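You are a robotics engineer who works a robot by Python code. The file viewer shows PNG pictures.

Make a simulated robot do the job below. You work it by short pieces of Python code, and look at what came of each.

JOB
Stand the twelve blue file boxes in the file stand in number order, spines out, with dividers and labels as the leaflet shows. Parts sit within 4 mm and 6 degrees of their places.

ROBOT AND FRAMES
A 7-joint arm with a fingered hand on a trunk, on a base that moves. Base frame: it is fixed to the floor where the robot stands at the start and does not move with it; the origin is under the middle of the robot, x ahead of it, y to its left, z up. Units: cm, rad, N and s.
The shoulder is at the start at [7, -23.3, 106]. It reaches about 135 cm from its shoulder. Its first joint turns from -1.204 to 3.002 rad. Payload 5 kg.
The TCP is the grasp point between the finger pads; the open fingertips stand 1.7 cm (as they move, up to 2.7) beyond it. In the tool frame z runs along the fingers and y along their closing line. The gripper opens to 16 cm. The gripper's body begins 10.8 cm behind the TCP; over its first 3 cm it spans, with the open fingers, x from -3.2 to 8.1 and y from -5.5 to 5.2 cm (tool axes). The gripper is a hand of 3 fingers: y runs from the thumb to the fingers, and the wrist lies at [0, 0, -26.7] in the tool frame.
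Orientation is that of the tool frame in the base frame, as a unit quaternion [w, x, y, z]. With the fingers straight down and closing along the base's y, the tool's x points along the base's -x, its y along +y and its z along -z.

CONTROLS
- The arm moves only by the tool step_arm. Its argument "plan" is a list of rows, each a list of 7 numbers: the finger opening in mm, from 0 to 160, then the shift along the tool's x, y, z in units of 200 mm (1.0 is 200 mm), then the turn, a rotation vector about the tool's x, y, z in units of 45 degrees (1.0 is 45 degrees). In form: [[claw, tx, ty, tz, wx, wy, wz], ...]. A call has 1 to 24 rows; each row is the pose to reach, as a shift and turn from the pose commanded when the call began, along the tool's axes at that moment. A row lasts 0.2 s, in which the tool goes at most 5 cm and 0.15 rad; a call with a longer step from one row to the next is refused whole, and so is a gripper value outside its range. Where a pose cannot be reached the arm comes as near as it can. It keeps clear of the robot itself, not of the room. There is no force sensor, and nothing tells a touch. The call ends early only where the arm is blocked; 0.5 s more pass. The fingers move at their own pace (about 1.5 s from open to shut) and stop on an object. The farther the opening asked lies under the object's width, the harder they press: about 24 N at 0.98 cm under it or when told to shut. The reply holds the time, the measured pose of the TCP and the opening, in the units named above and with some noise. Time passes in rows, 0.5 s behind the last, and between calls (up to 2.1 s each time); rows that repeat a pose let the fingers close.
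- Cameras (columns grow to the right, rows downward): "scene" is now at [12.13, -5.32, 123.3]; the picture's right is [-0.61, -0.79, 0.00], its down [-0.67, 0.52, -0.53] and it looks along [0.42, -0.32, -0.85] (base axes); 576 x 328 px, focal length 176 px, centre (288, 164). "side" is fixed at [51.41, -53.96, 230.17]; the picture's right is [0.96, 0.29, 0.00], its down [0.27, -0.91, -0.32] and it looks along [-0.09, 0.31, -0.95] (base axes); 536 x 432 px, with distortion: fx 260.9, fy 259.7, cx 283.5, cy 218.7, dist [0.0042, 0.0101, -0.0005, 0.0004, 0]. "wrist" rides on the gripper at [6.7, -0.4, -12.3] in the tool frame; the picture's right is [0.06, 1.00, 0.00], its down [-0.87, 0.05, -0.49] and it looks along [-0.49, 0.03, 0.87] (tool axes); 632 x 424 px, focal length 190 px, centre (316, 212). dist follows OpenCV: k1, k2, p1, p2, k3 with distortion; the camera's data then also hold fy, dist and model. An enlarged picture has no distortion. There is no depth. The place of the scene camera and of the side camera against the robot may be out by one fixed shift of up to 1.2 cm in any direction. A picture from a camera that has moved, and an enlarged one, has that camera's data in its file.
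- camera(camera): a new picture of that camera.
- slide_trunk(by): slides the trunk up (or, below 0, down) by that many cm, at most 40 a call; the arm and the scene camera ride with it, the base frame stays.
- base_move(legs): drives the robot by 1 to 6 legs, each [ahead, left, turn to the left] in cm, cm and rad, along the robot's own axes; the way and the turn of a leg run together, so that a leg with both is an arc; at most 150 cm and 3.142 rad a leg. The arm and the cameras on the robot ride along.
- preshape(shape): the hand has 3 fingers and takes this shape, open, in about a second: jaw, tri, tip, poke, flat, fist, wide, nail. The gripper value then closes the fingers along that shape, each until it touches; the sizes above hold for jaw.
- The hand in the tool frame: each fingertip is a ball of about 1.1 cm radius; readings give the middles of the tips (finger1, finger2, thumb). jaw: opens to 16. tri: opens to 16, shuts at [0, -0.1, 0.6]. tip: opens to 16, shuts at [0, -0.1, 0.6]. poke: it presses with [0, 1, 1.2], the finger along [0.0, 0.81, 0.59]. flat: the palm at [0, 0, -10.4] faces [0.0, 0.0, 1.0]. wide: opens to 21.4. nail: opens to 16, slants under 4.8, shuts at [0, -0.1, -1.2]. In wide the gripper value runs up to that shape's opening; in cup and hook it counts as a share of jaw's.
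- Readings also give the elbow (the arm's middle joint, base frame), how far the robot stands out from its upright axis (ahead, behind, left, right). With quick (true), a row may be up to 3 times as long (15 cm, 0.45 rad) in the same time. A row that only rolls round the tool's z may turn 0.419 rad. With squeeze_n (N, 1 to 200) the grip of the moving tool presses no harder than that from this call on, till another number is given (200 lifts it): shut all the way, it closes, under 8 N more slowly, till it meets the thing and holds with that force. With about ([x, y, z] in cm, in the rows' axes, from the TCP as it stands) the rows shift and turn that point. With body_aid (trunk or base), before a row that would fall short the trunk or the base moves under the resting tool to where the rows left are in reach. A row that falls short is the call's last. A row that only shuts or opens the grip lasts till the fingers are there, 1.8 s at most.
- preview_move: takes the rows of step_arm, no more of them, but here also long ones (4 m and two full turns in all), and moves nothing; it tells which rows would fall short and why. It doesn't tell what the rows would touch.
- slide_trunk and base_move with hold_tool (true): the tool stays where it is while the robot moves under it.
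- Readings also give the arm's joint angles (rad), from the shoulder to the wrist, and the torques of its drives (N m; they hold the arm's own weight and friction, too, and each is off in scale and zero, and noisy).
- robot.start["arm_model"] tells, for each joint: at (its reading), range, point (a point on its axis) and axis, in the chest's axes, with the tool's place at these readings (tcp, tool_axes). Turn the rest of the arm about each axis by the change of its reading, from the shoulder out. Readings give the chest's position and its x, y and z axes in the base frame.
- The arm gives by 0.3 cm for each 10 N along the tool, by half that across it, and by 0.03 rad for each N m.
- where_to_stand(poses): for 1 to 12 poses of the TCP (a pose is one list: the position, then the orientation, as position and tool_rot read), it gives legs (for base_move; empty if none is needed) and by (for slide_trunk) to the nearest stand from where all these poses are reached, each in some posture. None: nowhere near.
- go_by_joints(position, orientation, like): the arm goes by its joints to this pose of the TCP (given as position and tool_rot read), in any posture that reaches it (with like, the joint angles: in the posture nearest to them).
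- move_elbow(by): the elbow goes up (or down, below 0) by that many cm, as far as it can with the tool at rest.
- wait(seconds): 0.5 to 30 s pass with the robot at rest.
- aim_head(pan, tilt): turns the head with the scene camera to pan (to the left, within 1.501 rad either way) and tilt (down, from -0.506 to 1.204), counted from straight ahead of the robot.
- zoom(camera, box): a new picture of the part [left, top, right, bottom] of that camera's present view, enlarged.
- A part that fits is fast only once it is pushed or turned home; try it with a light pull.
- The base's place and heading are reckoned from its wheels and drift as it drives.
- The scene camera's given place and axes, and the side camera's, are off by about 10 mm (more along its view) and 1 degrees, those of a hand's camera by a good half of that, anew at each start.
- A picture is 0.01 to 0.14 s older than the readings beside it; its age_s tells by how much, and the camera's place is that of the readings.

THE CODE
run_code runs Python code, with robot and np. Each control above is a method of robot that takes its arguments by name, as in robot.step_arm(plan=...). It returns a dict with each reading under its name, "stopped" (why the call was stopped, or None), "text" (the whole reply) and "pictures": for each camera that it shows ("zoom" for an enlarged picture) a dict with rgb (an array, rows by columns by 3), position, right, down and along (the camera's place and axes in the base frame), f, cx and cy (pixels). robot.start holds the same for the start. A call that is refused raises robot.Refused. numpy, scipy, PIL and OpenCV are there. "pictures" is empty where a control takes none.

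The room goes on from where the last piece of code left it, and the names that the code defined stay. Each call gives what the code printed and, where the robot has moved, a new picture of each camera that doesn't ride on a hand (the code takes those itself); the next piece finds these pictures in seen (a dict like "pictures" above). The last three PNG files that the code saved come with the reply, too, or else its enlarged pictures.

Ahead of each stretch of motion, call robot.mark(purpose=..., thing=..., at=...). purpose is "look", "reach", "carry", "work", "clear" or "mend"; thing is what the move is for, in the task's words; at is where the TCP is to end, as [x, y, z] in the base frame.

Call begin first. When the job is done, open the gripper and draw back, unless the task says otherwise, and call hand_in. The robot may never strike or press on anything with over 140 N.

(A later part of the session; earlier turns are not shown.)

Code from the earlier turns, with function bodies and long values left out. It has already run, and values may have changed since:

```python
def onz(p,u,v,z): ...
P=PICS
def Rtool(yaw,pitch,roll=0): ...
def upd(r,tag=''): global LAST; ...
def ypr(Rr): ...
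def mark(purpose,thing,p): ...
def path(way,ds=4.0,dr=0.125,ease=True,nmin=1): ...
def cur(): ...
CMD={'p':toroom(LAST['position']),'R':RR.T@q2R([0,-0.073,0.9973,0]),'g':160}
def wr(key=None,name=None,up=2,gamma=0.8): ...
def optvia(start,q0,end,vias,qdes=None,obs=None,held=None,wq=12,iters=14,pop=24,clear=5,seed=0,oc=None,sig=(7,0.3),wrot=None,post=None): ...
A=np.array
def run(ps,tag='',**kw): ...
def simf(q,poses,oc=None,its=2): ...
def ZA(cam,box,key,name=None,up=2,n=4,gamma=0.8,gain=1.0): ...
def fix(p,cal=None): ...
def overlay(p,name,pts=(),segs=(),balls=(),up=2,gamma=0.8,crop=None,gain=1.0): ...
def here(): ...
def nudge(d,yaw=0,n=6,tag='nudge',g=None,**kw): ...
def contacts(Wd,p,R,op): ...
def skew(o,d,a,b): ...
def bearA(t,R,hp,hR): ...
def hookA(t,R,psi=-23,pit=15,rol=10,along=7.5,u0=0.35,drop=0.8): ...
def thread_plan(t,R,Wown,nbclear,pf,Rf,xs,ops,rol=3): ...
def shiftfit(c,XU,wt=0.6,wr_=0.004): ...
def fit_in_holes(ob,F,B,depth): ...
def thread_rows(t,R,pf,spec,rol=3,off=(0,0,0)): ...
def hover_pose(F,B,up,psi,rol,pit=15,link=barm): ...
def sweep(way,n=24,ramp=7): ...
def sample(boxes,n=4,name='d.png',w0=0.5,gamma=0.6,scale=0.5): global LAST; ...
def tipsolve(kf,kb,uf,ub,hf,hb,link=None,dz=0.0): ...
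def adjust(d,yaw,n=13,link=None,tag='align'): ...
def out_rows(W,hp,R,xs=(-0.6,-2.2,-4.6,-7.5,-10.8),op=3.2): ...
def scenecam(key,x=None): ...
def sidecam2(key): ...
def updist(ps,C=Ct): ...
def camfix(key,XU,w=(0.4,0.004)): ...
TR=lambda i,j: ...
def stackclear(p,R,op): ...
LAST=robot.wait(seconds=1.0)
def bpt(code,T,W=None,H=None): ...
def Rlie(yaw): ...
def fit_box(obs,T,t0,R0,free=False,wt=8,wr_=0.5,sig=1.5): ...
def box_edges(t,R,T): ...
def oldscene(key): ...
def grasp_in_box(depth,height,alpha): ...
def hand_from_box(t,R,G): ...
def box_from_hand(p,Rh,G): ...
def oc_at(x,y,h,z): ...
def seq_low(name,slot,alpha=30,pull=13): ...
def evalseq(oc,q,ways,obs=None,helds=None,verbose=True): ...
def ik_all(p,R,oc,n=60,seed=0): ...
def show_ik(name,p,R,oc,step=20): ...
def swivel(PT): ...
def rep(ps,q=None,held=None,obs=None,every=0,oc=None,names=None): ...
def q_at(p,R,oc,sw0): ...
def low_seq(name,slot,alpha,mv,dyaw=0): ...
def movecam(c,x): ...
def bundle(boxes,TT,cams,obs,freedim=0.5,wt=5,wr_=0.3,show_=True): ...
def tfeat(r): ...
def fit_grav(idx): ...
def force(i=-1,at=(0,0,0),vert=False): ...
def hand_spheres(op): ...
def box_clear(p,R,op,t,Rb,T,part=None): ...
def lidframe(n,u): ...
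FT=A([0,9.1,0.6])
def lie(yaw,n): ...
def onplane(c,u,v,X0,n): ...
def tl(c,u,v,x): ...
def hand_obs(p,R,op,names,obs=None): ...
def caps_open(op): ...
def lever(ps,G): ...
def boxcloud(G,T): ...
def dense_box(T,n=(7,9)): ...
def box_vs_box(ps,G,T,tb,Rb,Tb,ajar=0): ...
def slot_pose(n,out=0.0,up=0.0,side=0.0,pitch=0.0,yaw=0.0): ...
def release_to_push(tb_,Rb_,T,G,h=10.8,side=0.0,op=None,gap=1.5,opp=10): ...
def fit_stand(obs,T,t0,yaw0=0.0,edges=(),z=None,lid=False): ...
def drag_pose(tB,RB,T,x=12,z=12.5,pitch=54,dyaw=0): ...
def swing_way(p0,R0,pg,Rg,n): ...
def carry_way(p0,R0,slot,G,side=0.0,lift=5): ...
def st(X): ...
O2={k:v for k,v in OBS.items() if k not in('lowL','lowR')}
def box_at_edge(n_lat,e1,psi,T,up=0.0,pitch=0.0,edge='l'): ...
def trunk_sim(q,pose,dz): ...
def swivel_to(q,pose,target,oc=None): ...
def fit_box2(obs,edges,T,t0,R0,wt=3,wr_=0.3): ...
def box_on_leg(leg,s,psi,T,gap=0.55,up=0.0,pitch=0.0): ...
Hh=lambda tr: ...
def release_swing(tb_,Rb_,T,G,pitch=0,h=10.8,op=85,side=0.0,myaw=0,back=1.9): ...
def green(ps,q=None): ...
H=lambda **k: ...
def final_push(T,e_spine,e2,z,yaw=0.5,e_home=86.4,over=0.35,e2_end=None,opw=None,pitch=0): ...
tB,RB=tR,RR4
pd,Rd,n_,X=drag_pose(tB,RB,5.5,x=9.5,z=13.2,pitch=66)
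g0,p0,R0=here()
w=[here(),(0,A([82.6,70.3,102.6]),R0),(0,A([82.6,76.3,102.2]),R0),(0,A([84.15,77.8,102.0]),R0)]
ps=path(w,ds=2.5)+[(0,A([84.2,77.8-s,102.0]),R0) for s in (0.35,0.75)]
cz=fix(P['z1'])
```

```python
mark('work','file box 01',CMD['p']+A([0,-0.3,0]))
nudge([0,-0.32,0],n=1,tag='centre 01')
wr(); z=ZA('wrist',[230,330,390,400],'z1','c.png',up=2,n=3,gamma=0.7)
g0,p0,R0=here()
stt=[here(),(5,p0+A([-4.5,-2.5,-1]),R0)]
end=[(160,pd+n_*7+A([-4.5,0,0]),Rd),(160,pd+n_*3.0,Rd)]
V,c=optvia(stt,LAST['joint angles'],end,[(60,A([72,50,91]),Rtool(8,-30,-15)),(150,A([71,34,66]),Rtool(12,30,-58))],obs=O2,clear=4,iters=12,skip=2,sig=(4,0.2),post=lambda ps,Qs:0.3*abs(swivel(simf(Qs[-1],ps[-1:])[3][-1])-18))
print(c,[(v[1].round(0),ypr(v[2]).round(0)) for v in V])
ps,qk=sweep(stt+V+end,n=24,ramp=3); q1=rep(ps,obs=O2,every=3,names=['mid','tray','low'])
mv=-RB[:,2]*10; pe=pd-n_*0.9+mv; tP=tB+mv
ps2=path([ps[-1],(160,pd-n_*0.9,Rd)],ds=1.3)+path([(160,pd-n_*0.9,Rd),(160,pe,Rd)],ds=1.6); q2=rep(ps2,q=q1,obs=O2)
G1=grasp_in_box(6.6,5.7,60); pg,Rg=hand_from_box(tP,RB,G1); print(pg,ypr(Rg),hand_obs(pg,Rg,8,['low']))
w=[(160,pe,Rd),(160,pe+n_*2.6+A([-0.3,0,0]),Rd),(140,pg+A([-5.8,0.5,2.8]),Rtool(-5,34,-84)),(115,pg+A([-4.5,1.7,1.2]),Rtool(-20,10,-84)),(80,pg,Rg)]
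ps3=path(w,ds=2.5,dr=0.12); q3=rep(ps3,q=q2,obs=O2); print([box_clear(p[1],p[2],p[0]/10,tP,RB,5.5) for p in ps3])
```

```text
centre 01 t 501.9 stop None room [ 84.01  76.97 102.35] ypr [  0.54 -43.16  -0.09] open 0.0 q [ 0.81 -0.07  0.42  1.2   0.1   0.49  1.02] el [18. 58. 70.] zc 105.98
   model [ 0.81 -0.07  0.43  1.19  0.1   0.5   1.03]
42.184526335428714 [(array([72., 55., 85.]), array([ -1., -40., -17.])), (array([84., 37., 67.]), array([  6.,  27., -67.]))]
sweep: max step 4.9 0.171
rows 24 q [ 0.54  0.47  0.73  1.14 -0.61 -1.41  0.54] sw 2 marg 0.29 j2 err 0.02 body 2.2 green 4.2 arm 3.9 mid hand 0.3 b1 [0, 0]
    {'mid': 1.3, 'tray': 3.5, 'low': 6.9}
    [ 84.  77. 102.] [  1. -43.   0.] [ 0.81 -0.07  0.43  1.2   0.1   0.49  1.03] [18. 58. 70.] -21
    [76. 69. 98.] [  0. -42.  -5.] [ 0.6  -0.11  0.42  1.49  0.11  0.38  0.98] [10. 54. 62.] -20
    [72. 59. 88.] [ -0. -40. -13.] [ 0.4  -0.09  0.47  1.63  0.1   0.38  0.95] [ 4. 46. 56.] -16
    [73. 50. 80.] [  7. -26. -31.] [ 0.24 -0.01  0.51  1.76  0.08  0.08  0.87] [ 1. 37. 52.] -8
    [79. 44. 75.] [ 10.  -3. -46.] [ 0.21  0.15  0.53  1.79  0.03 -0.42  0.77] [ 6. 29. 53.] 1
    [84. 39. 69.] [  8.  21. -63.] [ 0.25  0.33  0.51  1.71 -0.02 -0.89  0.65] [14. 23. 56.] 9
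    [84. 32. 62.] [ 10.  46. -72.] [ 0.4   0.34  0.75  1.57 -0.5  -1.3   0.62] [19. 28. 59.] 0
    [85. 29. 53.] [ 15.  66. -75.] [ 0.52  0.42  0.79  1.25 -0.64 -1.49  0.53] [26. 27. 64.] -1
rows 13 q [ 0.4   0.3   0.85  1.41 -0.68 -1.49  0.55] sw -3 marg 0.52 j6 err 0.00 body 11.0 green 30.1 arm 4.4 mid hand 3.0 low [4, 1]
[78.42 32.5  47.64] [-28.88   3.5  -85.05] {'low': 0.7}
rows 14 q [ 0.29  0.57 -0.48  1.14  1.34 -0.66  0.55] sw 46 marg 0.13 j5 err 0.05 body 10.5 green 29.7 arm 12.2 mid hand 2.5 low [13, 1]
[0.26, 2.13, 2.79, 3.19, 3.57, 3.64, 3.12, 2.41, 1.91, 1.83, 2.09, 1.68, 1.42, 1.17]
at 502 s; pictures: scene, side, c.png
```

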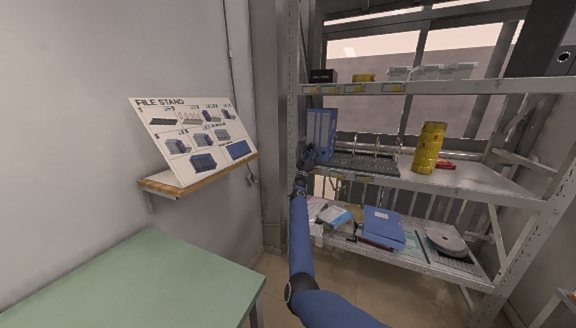

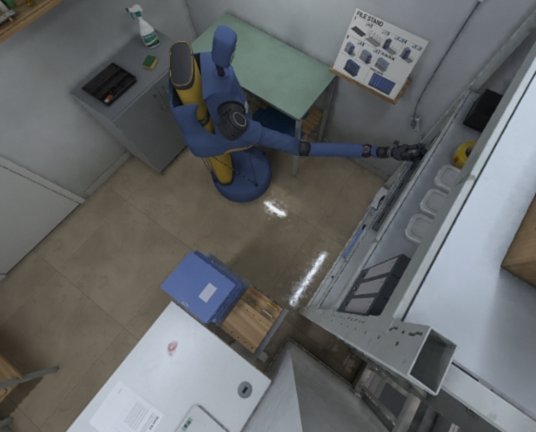

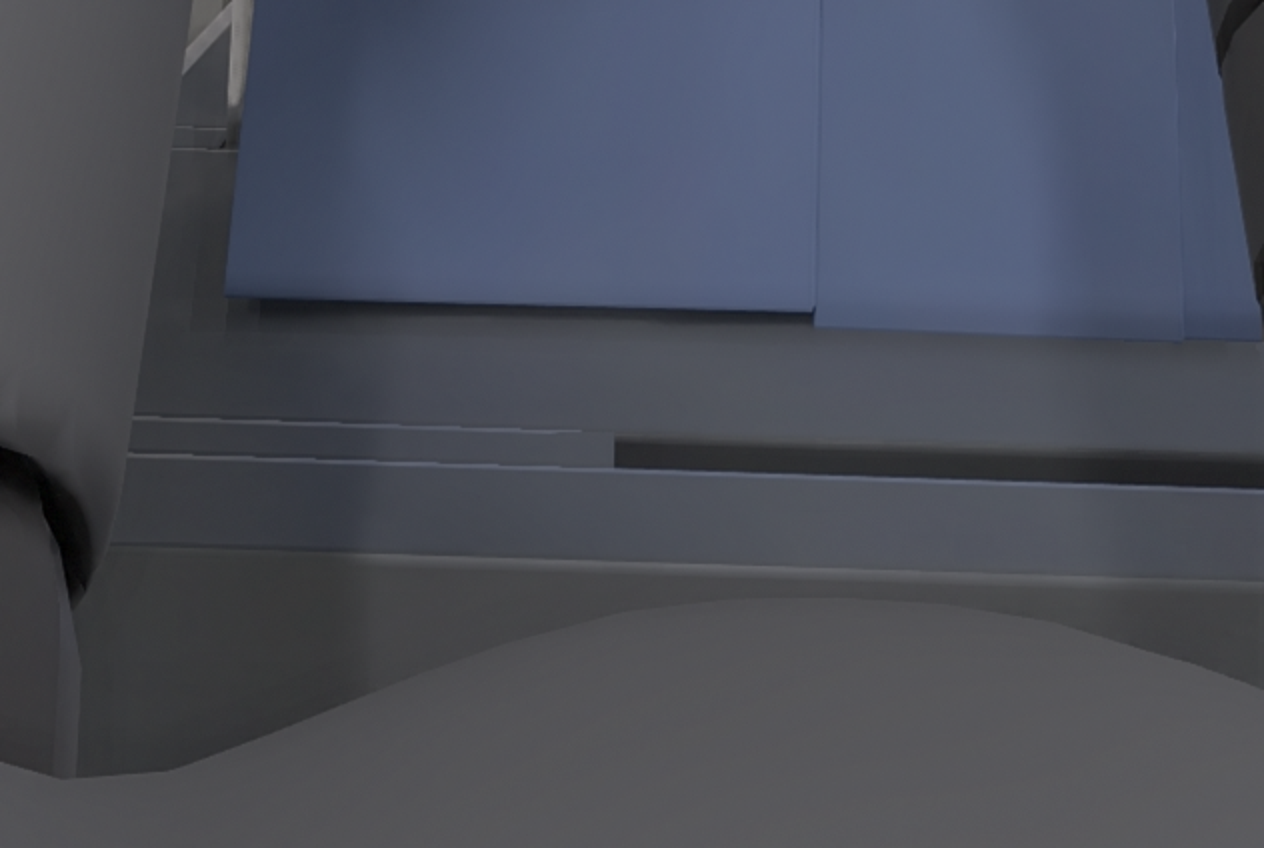

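```python
V=[(60,A([72,54,88]),Rtool(3,-28,-18)),(150,A([74,36,66]),Rtool(8,32,-62))]
ps,qk=sweep(stt+V+end,n=24,ramp=3); q1=rep(ps,obs=O2,names=['mid','tray','low']); print([hand_obs(p[1],p[2],p[0]/10,['mid'])['mid'] for p in ps])
q2=rep(ps2,q=q1,obs=O2)
for y1,y2 in ((2,-16),(8,-12),(12,-10)):
    w=[(160,pe,Rd),(160,pe+n_*2.6+A([-0.3,0,0]),Rd),(140,pg+A([-5.8,-0.5,2.8]),Rtool(y1,34,-84)),(115,pg+A([-4.5,1.0,1.2]),Rtool(y2,10,-84)),(80,pg,Rg)]
    ps3=path(w,ds=2.5,dr=0.12); q3=rep(ps3,q=q2,obs=O2)
```

```text
sweep: max step 4.7 0.157
rows 24 q [ 0.53  0.5   0.7   1.12 -0.72 -1.39  0.67] sw 6 marg 0.28 j2 err 0.04 body 1.8 green 4.0 arm 3.8 mid hand 0.3 b1 [0, 0]
    {'mid': 1.3, 'tray': 3.5, 'low': 6.9}
[2.5, 4.6, 5.9, 6.2, 5.7, 5.4, 5.7, 6.3, 6.3, 6.1, 5.9, 5.7, 5.4, 5.8, 6.9, 7.9, 9.2, 10.1, 11.7, 9.7, 4.9, 3.4, 3.8, 3.9]
rows 13 q [ 0.4   0.33  0.84  1.4  -0.82 -1.48  0.69] sw -1 marg 0.53 j6 err 0.00 body 11.5 green 30.8 arm 4.4 mid hand 3.0 low [4, 1]
rows 14 q [ 0.25  0.44 -0.2   1.17  1.23 -0.45  0.43] sw 30 marg 0.24 j5 err 0.04 body 11.0 green 30.3 arm 12.2 mid hand 2.5 low [13, 1]
rows 15 q [ 0.25  0.27  0.09  1.21  1.07 -0.24  0.27] sw 13 marg 0.39 j5 err 0.03 body 9.4 green 29.0 arm 12.2 mid hand 2.5 low [14, 1]
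rows 15 q [ 0.26  0.18  0.25  1.24  0.96 -0.12  0.17] sw 2 marg 0.50 j6 err 0.03 body 7.5 green 25.9 arm 12.2 mid hand 2.5 low [14, 1]
at 502 s; pictures: none, as the robot has not moved
```

```python
mark('reach','file box 04',pd)
run(ps,'to 04',quick=qk)
wr(); wr('w34','b.png')
z=ZA('scene',[295,104,355,166],'s34','a.png',up=2,n=3)
cw=fix(P['w34']); overlay(cw,'b.png',segs=box_edges(tB,RB,5.5)+[(A([80.4,10,41]),A([80.4,50,41]))])
```

```text
to 04 t 507.5 stop None room [87.13 29.24 50.91] ypr [ 14.42  65.8  -75.19] open 15.92 q [ 0.53  0.46  0.74  1.18 -0.64 -1.43  0.56] el [27. 26. 65.] zc 105.94
   model [ 0.53  0.5   0.7   1.12 -0.72 -1.39  0.67]
at 507 s; pictures: scene, side, a.png, b.png
```

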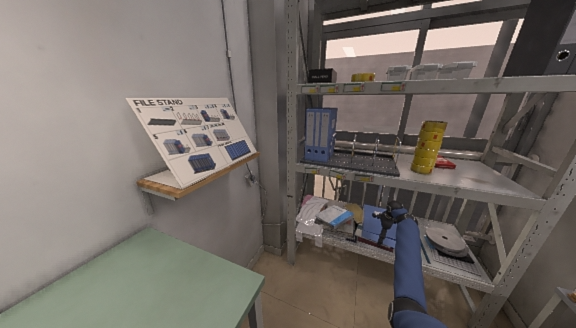

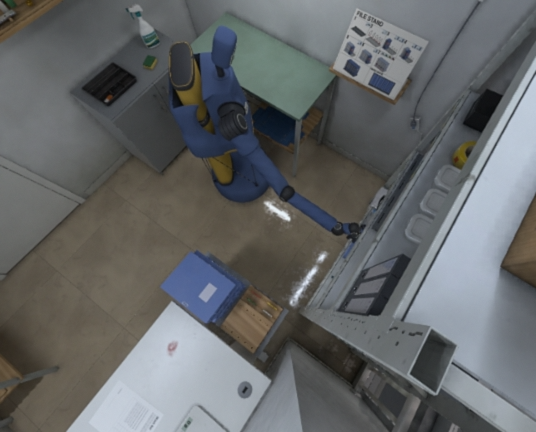

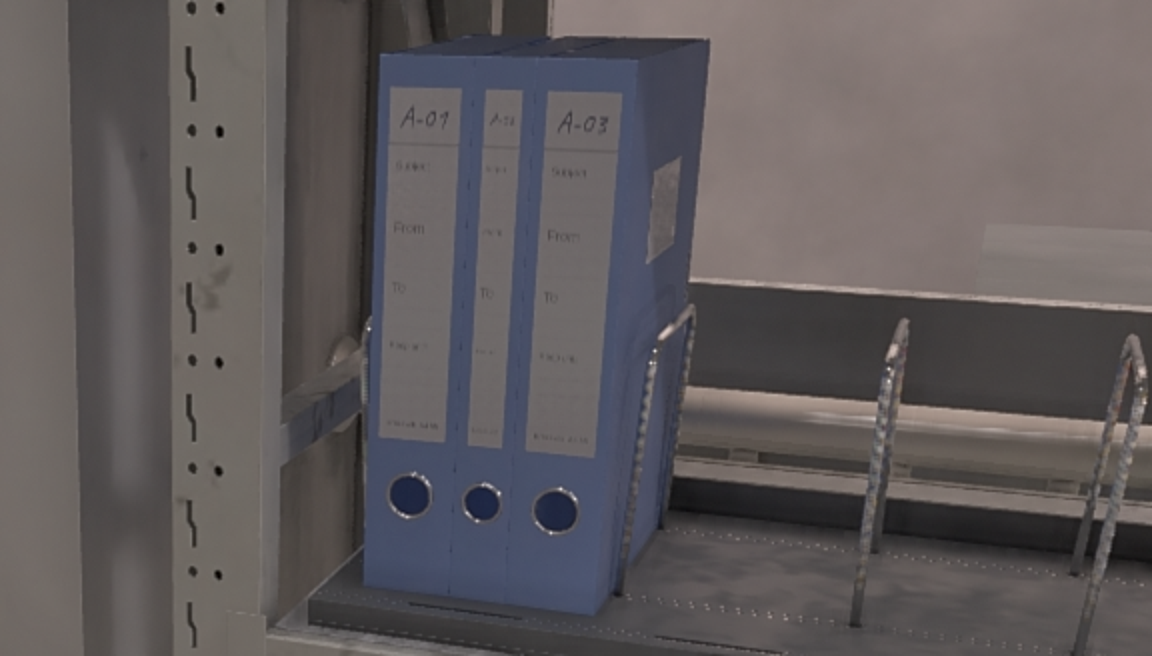

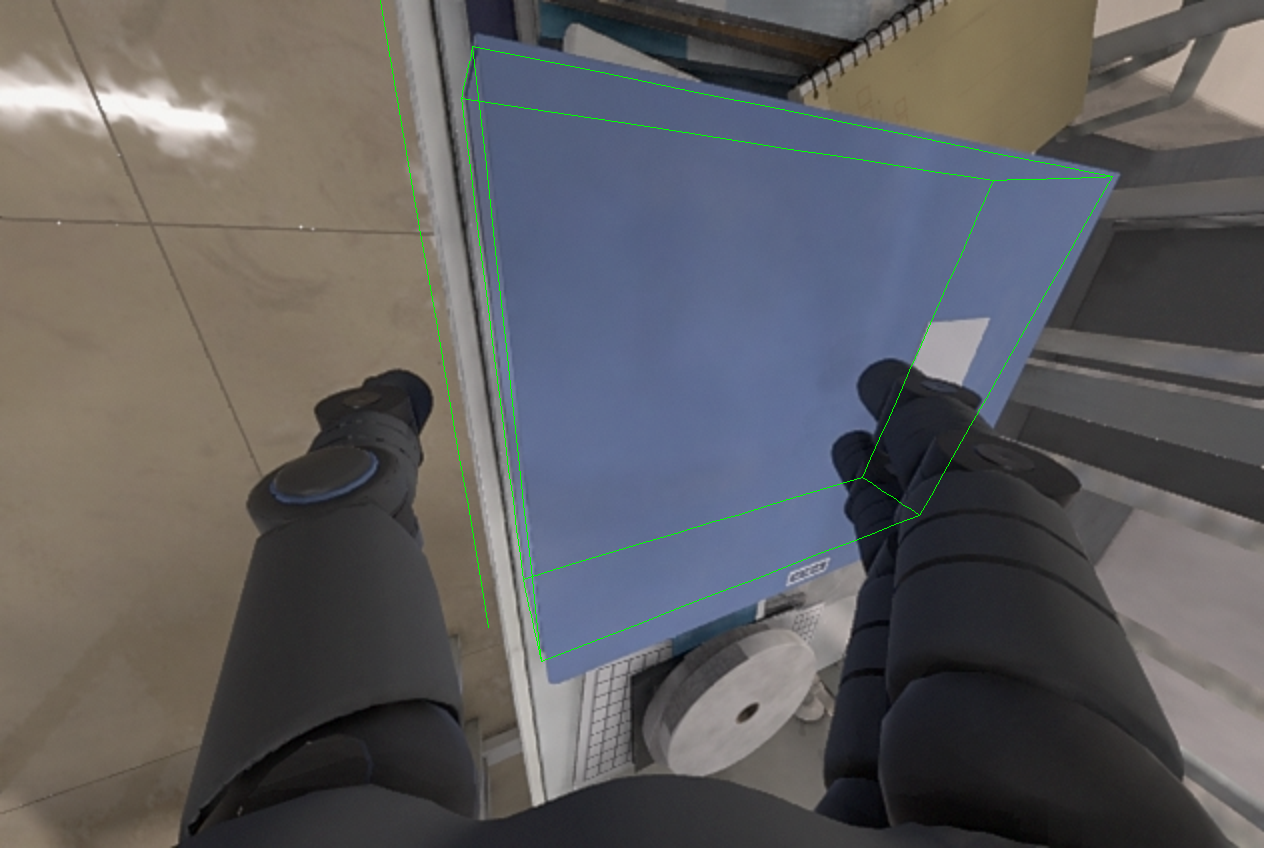

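```python
ps=path([here(),(160,pd-n_*0.7,Rd)],ds=1.4)+[(160,pd-n_*0.7-RB[:,2]*s,Rd) for s in (0.6,1.8,3.2,4.2)]
pe=pd-n_*0.7+mv
mark('work','file box 04',pe)
run(ps,'drag 04'); print(force(-1,FT))
wr(); wr('w35','b.png')
z=ZA('scene',[355,195,425,250],'s35','a.png',up=2,n=3)
```

```text
drag 04 t 509.5 stop None room [82.95 29.68 47.68] ypr [ 13.97  64.89 -75.51] open 15.97 q [ 0.44  0.4   0.77  1.29 -0.64 -1.42  0.57] el [22. 26. 61.] zc 105.89
   model [ 0.45  0.41  0.76  1.25 -0.65 -1.41  0.58]
(array([ 2. , -1. ,  6.1]), array([2.2, 0.8, 1.5]), array([-3.5, -5.3, -0.2, -4.8, -0.5, -1.4,  0. ]))
at 509 s; pictures: scene, side, b.png, a.png
```

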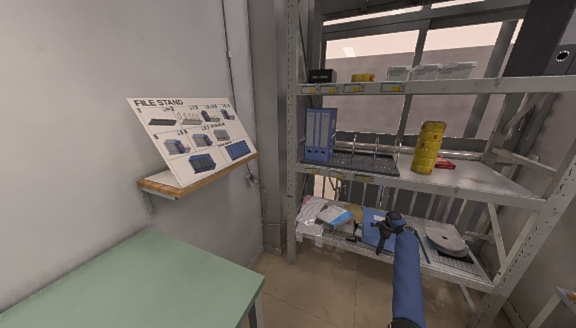

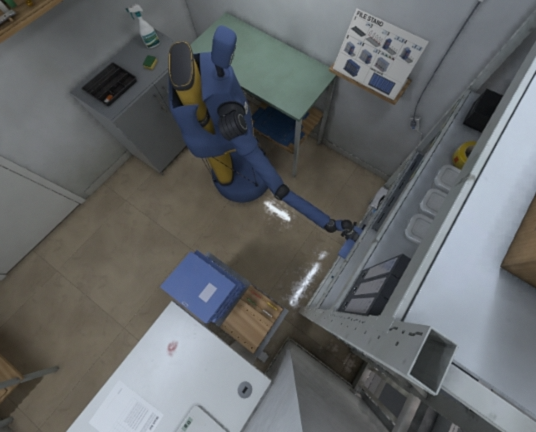

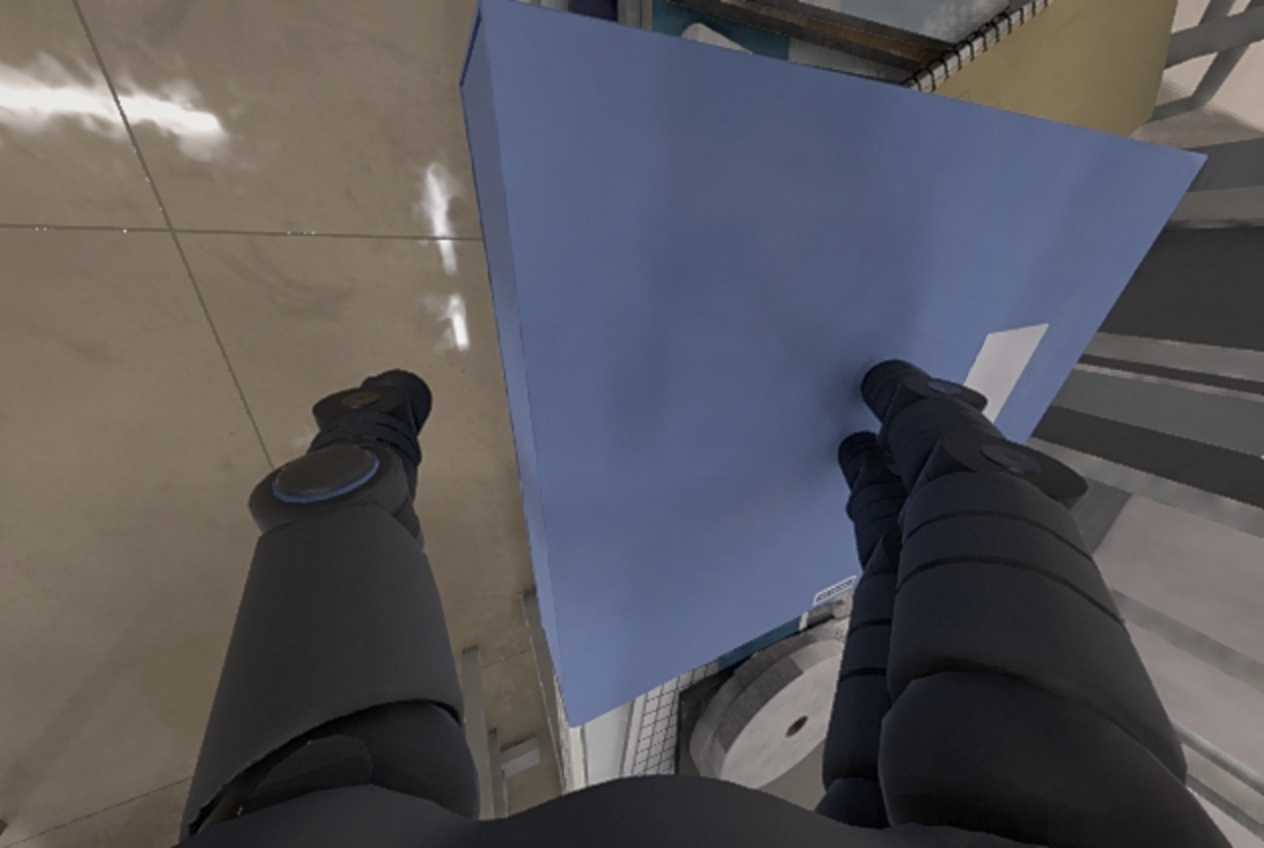

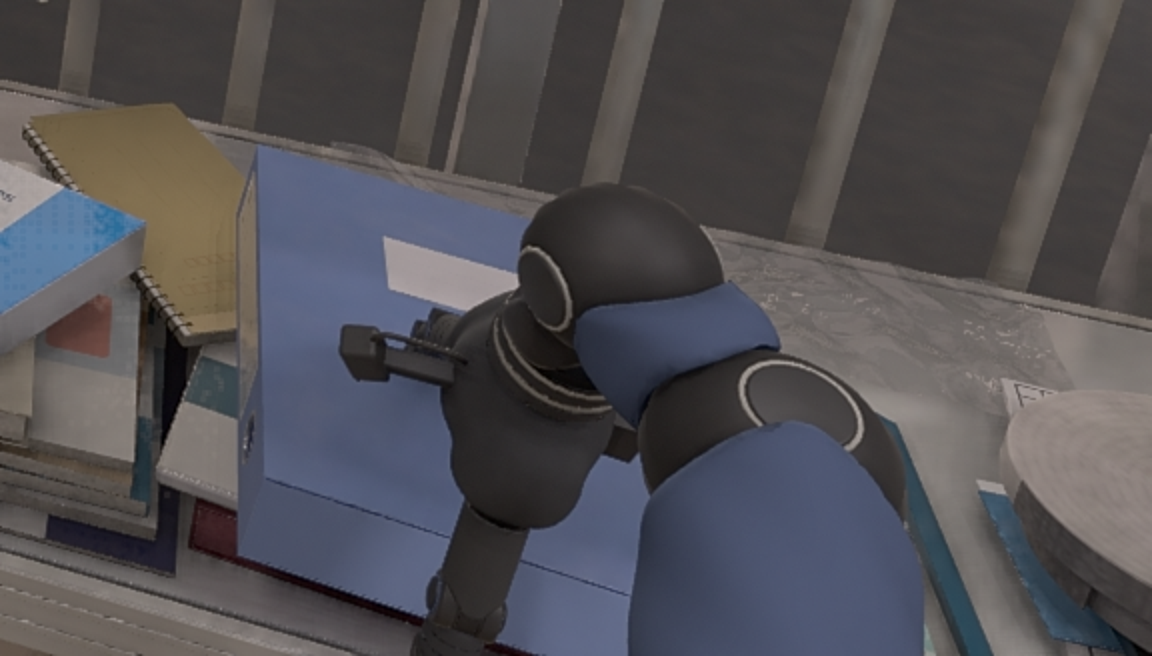

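```python
mv=-RB[:,2]*9.8; pe=pd-n_*0.7+mv; tP=tB+mv+A([0.2,0,0.2]); pg,Rg=hand_from_box(tP,RB,G1)
psa=path([here(),(160,pe,Rd)],ds=1.5)
w=[(160,pe,Rd),(160,pe+n_*2.6+A([-0.3,0,0]),Rd),(140,pg+A([-5.8,-0.3,2.8]),Rtool(5,34,-84)),(115,pg+A([-4.7,1.3,1.2]),Rtool(-15,10,-84))]
psb=path(w,ds=2.5,dr=0.12)
q1=rep(psa+psb,obs=O2); print([box_clear(p[1],p[2],p[0]/10,tP,RB,5.5) for p in psb]); rep(path([psb[-1],(80,pg,Rg)],ds=2,dr=0.1),q=q1,obs=O2)
mark('work','file box 04',pe); run(psa,'drag 04'); print(force(-1,FT))
mark('reach','file box 04',pg); run(psb,'swing 04')
wr(); wr('w36','b.png')
z=ZA('scene',[355,200,425,255],'s36','a.png',up=2,n=3)
cw=fix(P['w36']); overlay(cw,'b.png',segs=box_edges(tP,RB,5.5)+[(A([80.4,10,41]),A([80.4,50,41]))])
```

```text
rows 18 q [ 0.03  0.38  0.03  1.53  0.9  -0.49  0.33] sw 27 marg 0.49 j6 err 0.03 body 10.3 green 29.9 arm 9.4 mid hand 3.2 low [0, 1]
[0.25, 2.14, 2.99, 3.39, 3.74, 3.67, 3.05, 2.44, 1.97, 1.75, 1.9, 2.05]
rows 4 q [ 0.25  0.32  0.01  1.2   1.12 -0.3   0.31] sw 17 marg 0.35 j5 err 0.01 body 10.3 green 30.5 arm 20.5 low hand 2.5 low [3, 1]
drag 04 t 511.2 stop None room [77.67 29.47 47.69] ypr [ 13.32  64.66 -76.07] open 15.89 q [ 0.39  0.3   0.85  1.45 -0.69 -1.49  0.57] el [18. 28. 58.] zc 105.96
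   model [ 0.4   0.31  0.85  1.41 -0.7  -1.49  0.57]
(array([-2.2, -2.1,  8.5]), array([2.2, 0.8, 1.5]), array([-3.3, -5.5, -1. , -6.1, -0.5, -0.9, -0. ]))
swing 04 t 514.8 stop None room [74.05 33.62 49.16] ypr [-15.09   9.81 -84.21] open 11.59 q [ 0.03  0.37  0.05  1.55  0.89 -0.48  0.31] el [ 6. 16. 54.] zc 105.96
   model [ 0.03  0.38  0.03  1.53  0.9  -0.49  0.33]
at 515 s; pictures: scene, side, a.png, b.png
```

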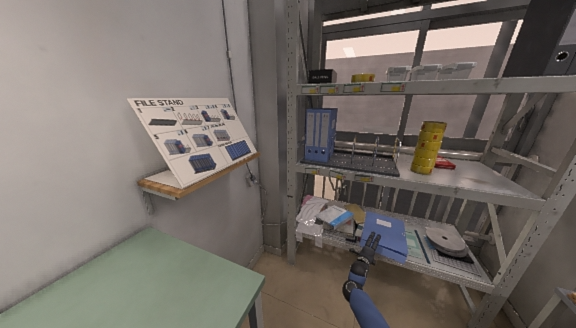

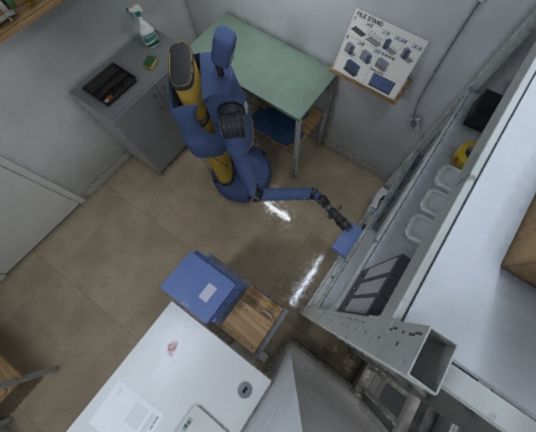

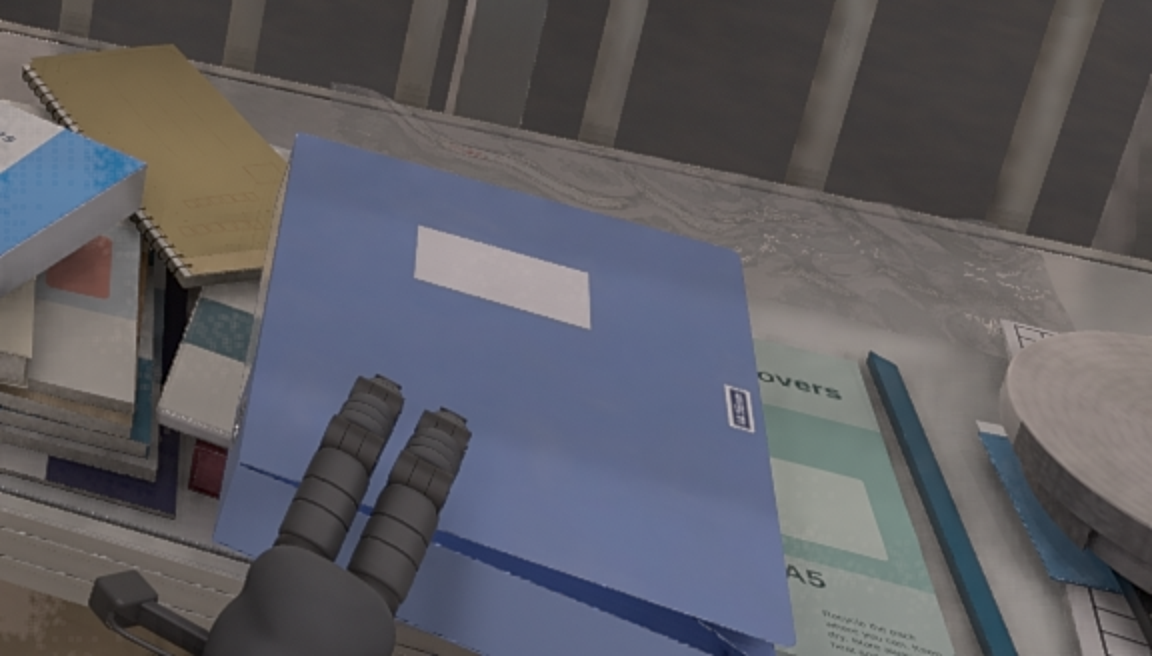

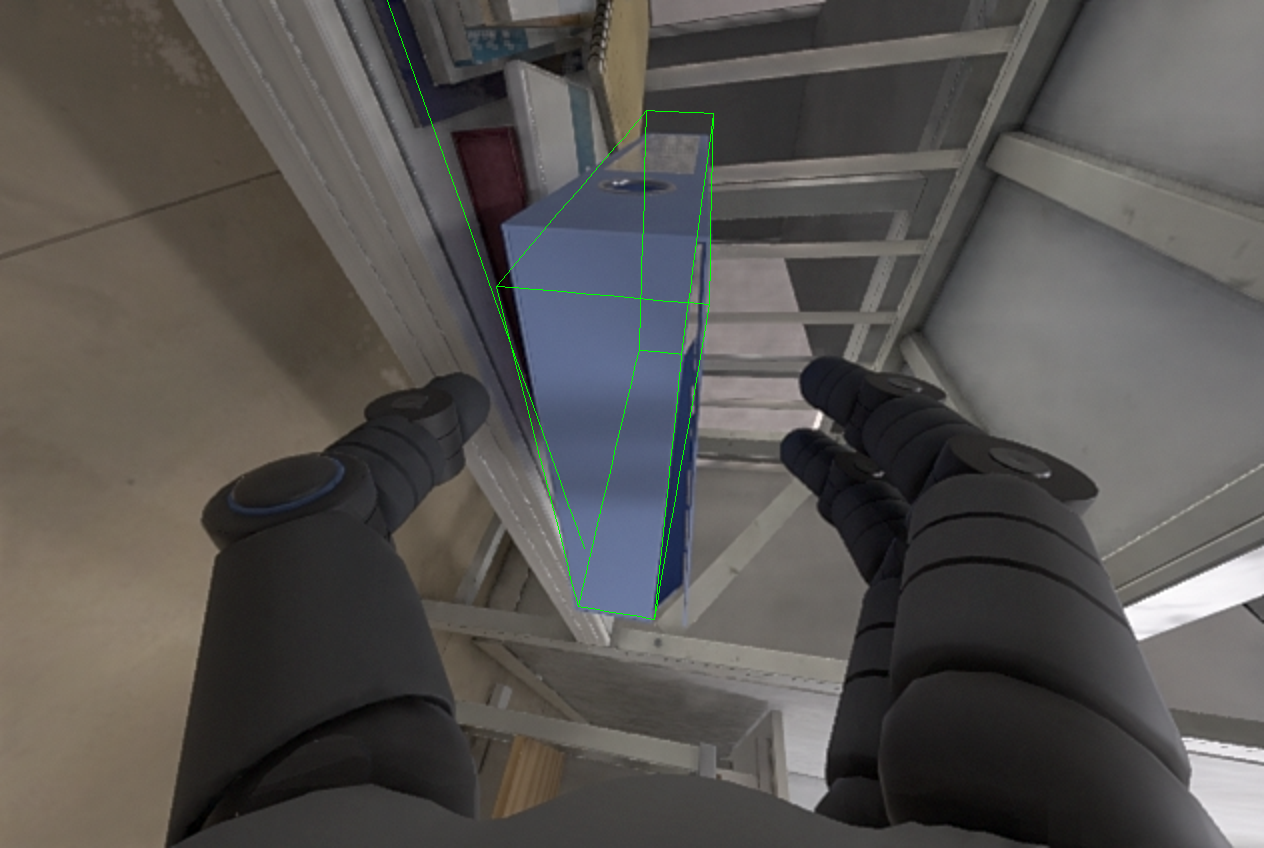

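```python
obs=[(cw,'sbd',502,224),(cw,'scd',711,237),(cw,'sct',712,136),(cw,'sbt',647,133),(cw,'obd',580,612),(cw,'ocd',655,620)]
t1,R1=fit_box(obs,5.5,tP,RB)
G1=grasp_in_box(6.6,5.7,63); pg,Rg=hand_from_box(t1,R1,G1); print(pg,ypr(Rg),hand_obs(pg,Rg,8,['low']))
ps=path([here(),(80,pg,Rg)],ds=2,dr=0.1); q2=rep(ps,obs=O2); print([box_clear(p[1],p[2],p[0]/10,t1,R1,5.5) for p in ps])
held=boxcloud(G1,5.5)
p1,R1_=hand_from_box(*slot_pose(4,out=31,up=3,side=-1.5),G1); print(p1)
stt=[(0,pg,Rg),(0,pg+A([-1.0,0,2.5]),Rg),(0,pg+A([-6,0,6]),Rtool(-21,-5,-83))]
V=[(0,A([59,39,58]),Rtool(-2,-24,-64)),(0,A([48.5,50,73]),Rtool(12,-54,-31))]
O3=dict(O2); O3['pileR']=([82.5,18,41],[112,44,46])
w=stt+V+[(0,p1,R1_)]; psc,qk=sweep(w,24,2); qb=rep(psc,q=q2,held=held,obs=O2,names=['mid','tray','b1','pile','low']); print(qk,lever(psc,G1).max())
rep(psc[3:],q=q2,held=held,obs={'pileR':O3['pileR']})
```

```text
t [74.47 40.04 48.51] len yaw -3.9 len slope -0.8 width slope -5.1 dims [ 0. -0.  0.] res 2.1
[79.7  33.1  47.85] [-30.79   3.01 -85.75] {'low': 0.4}
rows 5 q [ 0.3   0.3   0.03  1.14  1.13 -0.25  0.29] sw 14 marg 0.34 j5 err 0.01 body 9.7 green 29.2 arm 19.2 low hand 2.4 low [4, 1]
[1.89, 1.72, 1.53, 1.38, 1.25]
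[ 62.29  60.87 100.75]
sweep: max step 4.4 0.139
rows 24 q [ 0.37  0.35 -0.15  1.68  0.81  0.52  1.5 ] sw 20 marg 0.33 j5 err 0.02 body 9.8 green 18.5 arm 18.5 gleg hand 2.4 pile [0, 17]
    {'mid': 3.4, 'tray': 4.4, 'b1': 6.9, 'pile': 2.4, 'low': 2.9}
False 6.2957981371814595
rows 21 q [ 0.37  0.35 -0.15  1.68  0.8   0.52  1.5 ] sw 20 marg 0.39 j5 err 0.13 body 10.4 green 18.5 arm 34.1 pileR hand 5.7 pileR [0, 43]
at 515 s; pictures: none, as the robot has not moved
```

```python
mark('reach','file box 04',pg)
run(ps+[(0,pg,Rg)],'pinch 04'); print(LAST['fingertips'],force(-1))
wr(); wr('w37','b.png')
```

```text
pinch 04 t 517.4 stop None room [79.78 32.68 48.  ] ypr [-30.8    2.96 -86.12] open 5.68 q [ 0.28  0.3   0.04  1.17  1.13 -0.26  0.27] el [13. 28. 56.] zc 105.93
   model [ 0.3   0.3   0.03  1.14  1.13 -0.25  0.29]
[[1.53, 3.65, 0.57], [-1.48, 3.75, 0.69], [0.0, -4.07, 0.41]] (array([ 0.1, -1.4, -1.1]), array([1.9, 1.1, 0.8]), array([ 3.1, -1. , -0.1,  1.1, -0.2,  0.2, -0.1]))
at 518 s; pictures: scene, side, b.png
```

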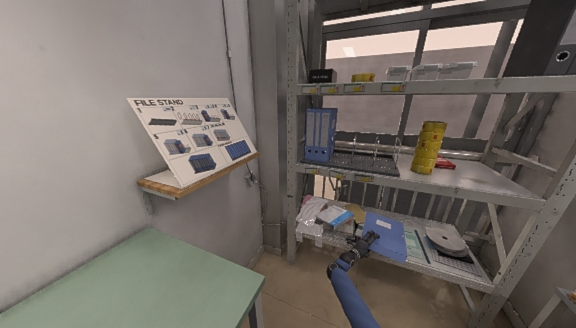

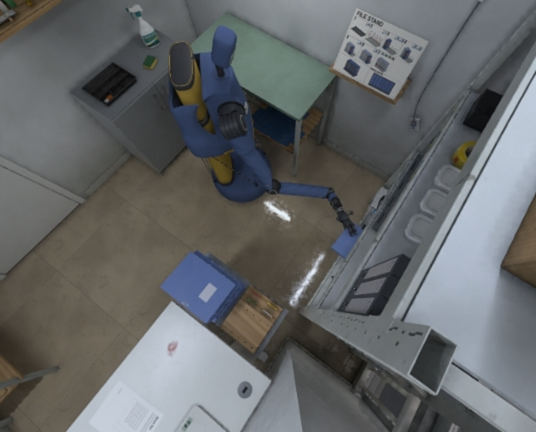

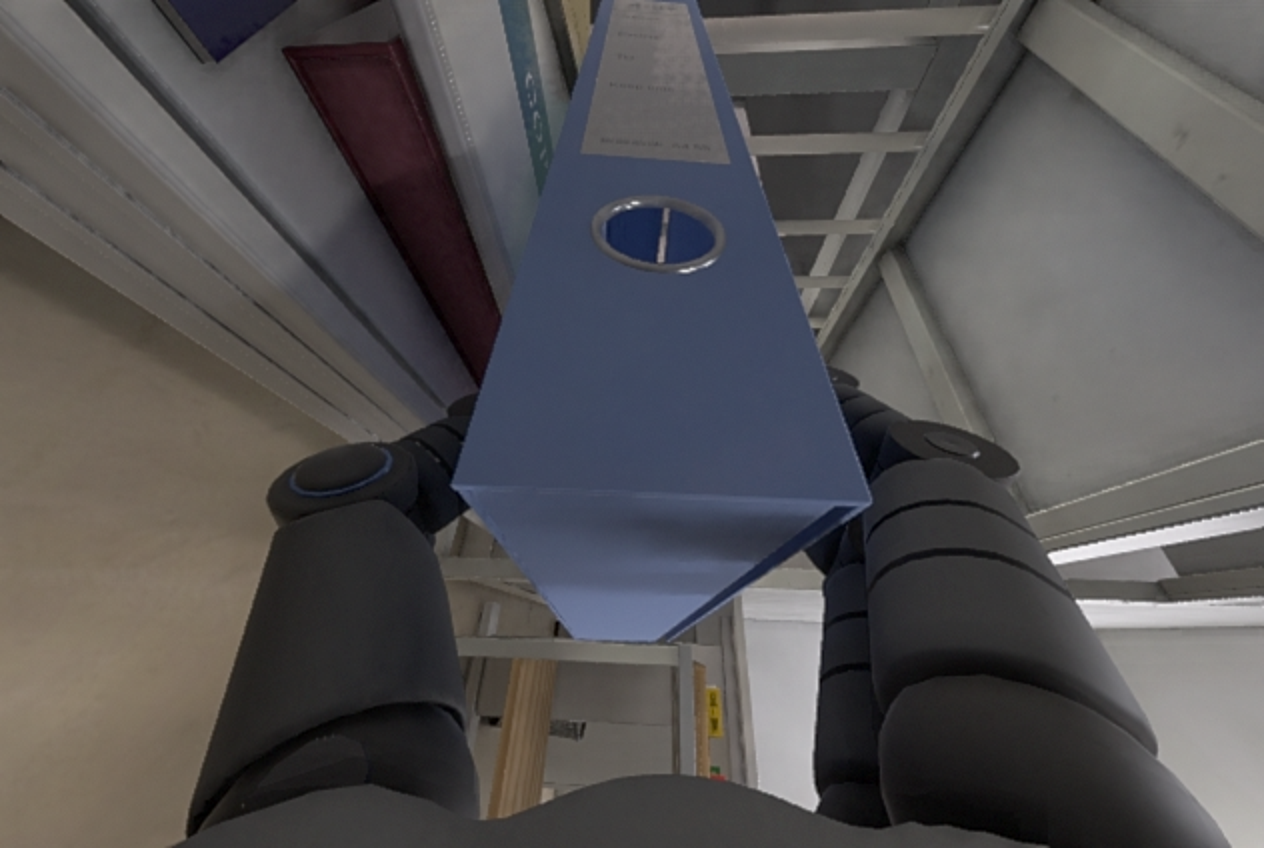

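```python
r=upd(robot.wait(seconds=0.5),'wait'); print(r['fingertips'])
wr(); wr('w37','b.png')
```

```text
wait t 518.0 stop None room [79.78 32.7  47.97] ypr [-30.8    2.96 -86.12] open 5.16 q [ 0.28  0.3   0.04  1.17  1.13 -0.26  0.27] el [13. 28. 56.] zc 105.93
[[1.46, 3.53, 0.64], [-1.5, 3.48, 0.67], [-0.02, -3.72, 0.39]]
at 518 s; pictures: scene, side, b.png
```

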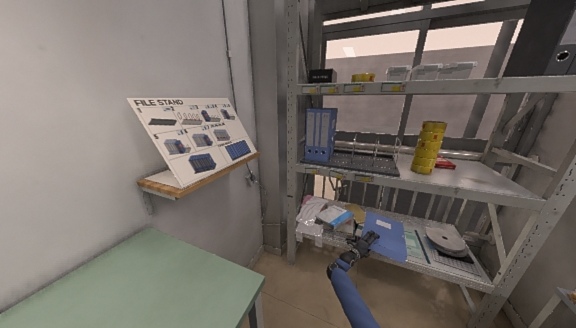

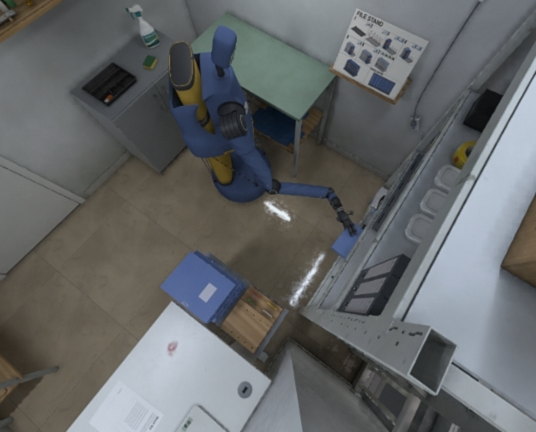

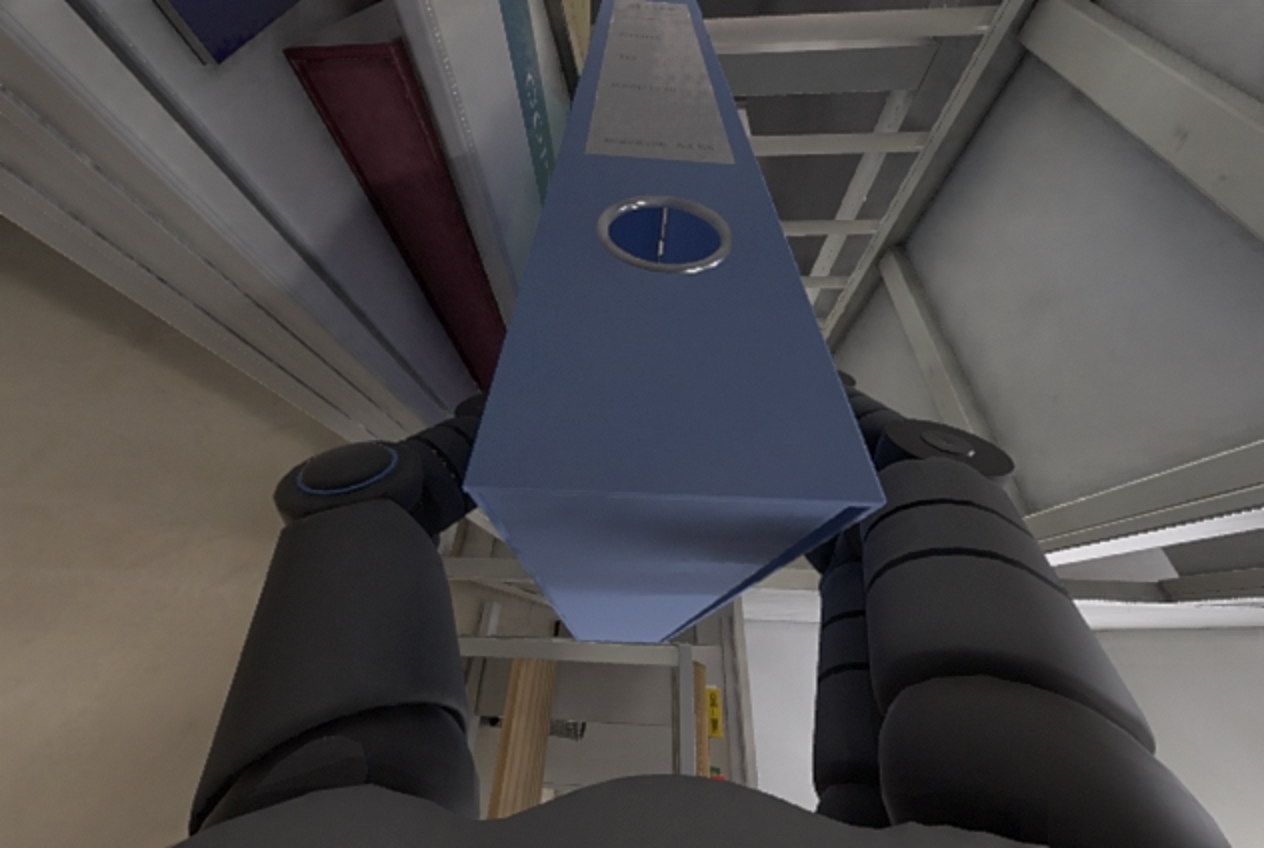

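```python
cw=fix(P['w37']); hp,hR=cur()
t2,R2=fit_box([(cw,'sbd',462,487),(cw,'scd',887,502),(cw,'obd',579,639),(cw,'ocd',664,642)],5.5,t1,R1)
G=((hp-t2)@R2,R2.T@hR); print('G',G[0], ypr(G[1])); held=boxcloud(G,5.5)
g0,p0,R0=here()
p1,R1_=hand_from_box(*slot_pose(4,out=31,up=3,side=-1.5,pitch=0),G)
stt=[here(),(0,p0+A([-1.0,0,2.5]),R0),(0,p0+A([-6,0,6]),Rtool(-22,-5,-83))]
w=stt+V+[(0,p1,R1_)]; psc,qk=sweep(w,24,2); qb=rep(psc,held=held,obs=O2,names=['mid','tray','b1','pile','low'])
mark('carry','file box 04',hand_from_box(*slot_pose(4,out=13),G)[0])
run(psc,'carry 04',quick=qk); print(LAST['fingertips'])
wr(); wr('w38','b.png')
z=ZA('scene',[290,95,410,185],'s38','a.png',up=2,n=3)
z=ZA('wrist',[230,280,420,400],'z1','c.png',up=2,n=3,gamma=0.7)
```

```text
t [74.27 40.1  48.9 ] len yaw -3.6 len slope -1.8 width slope -5.3 dims [-0.  0.  0.] res 0.4
G [7.08 0.09 5.99] [ -2.37 -62.8    2.11]
sweep: max step 4.4 0.142
rows 24 q [ 0.38  0.34 -0.14  1.67  0.81  0.53  1.5 ] sw 19 marg 0.33 j5 err 0.02 body 9.7 green 18.4 arm 18.4 gleg hand 1.9 pile [0, 17]
    {'mid': 3.4, 'tray': 4.4, 'b1': 6.9, 'pile': 1.9, 'low': 2.5}
carry 04 t 523.6 stop None room [ 62.85  61.2  101.19] ypr [ -1.56 -62.71   1.44] open 5.11 q [ 0.38  0.35 -0.15  1.68  0.81  0.51  1.49] el [18. 29. 58.] zc 105.75
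   model [ 0.38  0.34 -0.14  1.67  0.81  0.53  1.5 ]
[[1.46, 3.53, 0.64], [-1.46, 3.45, 0.47], [-0.02, -3.72, 0.39]]
at 524 s; pictures: scene, side, b.png, a.png, c.png
```

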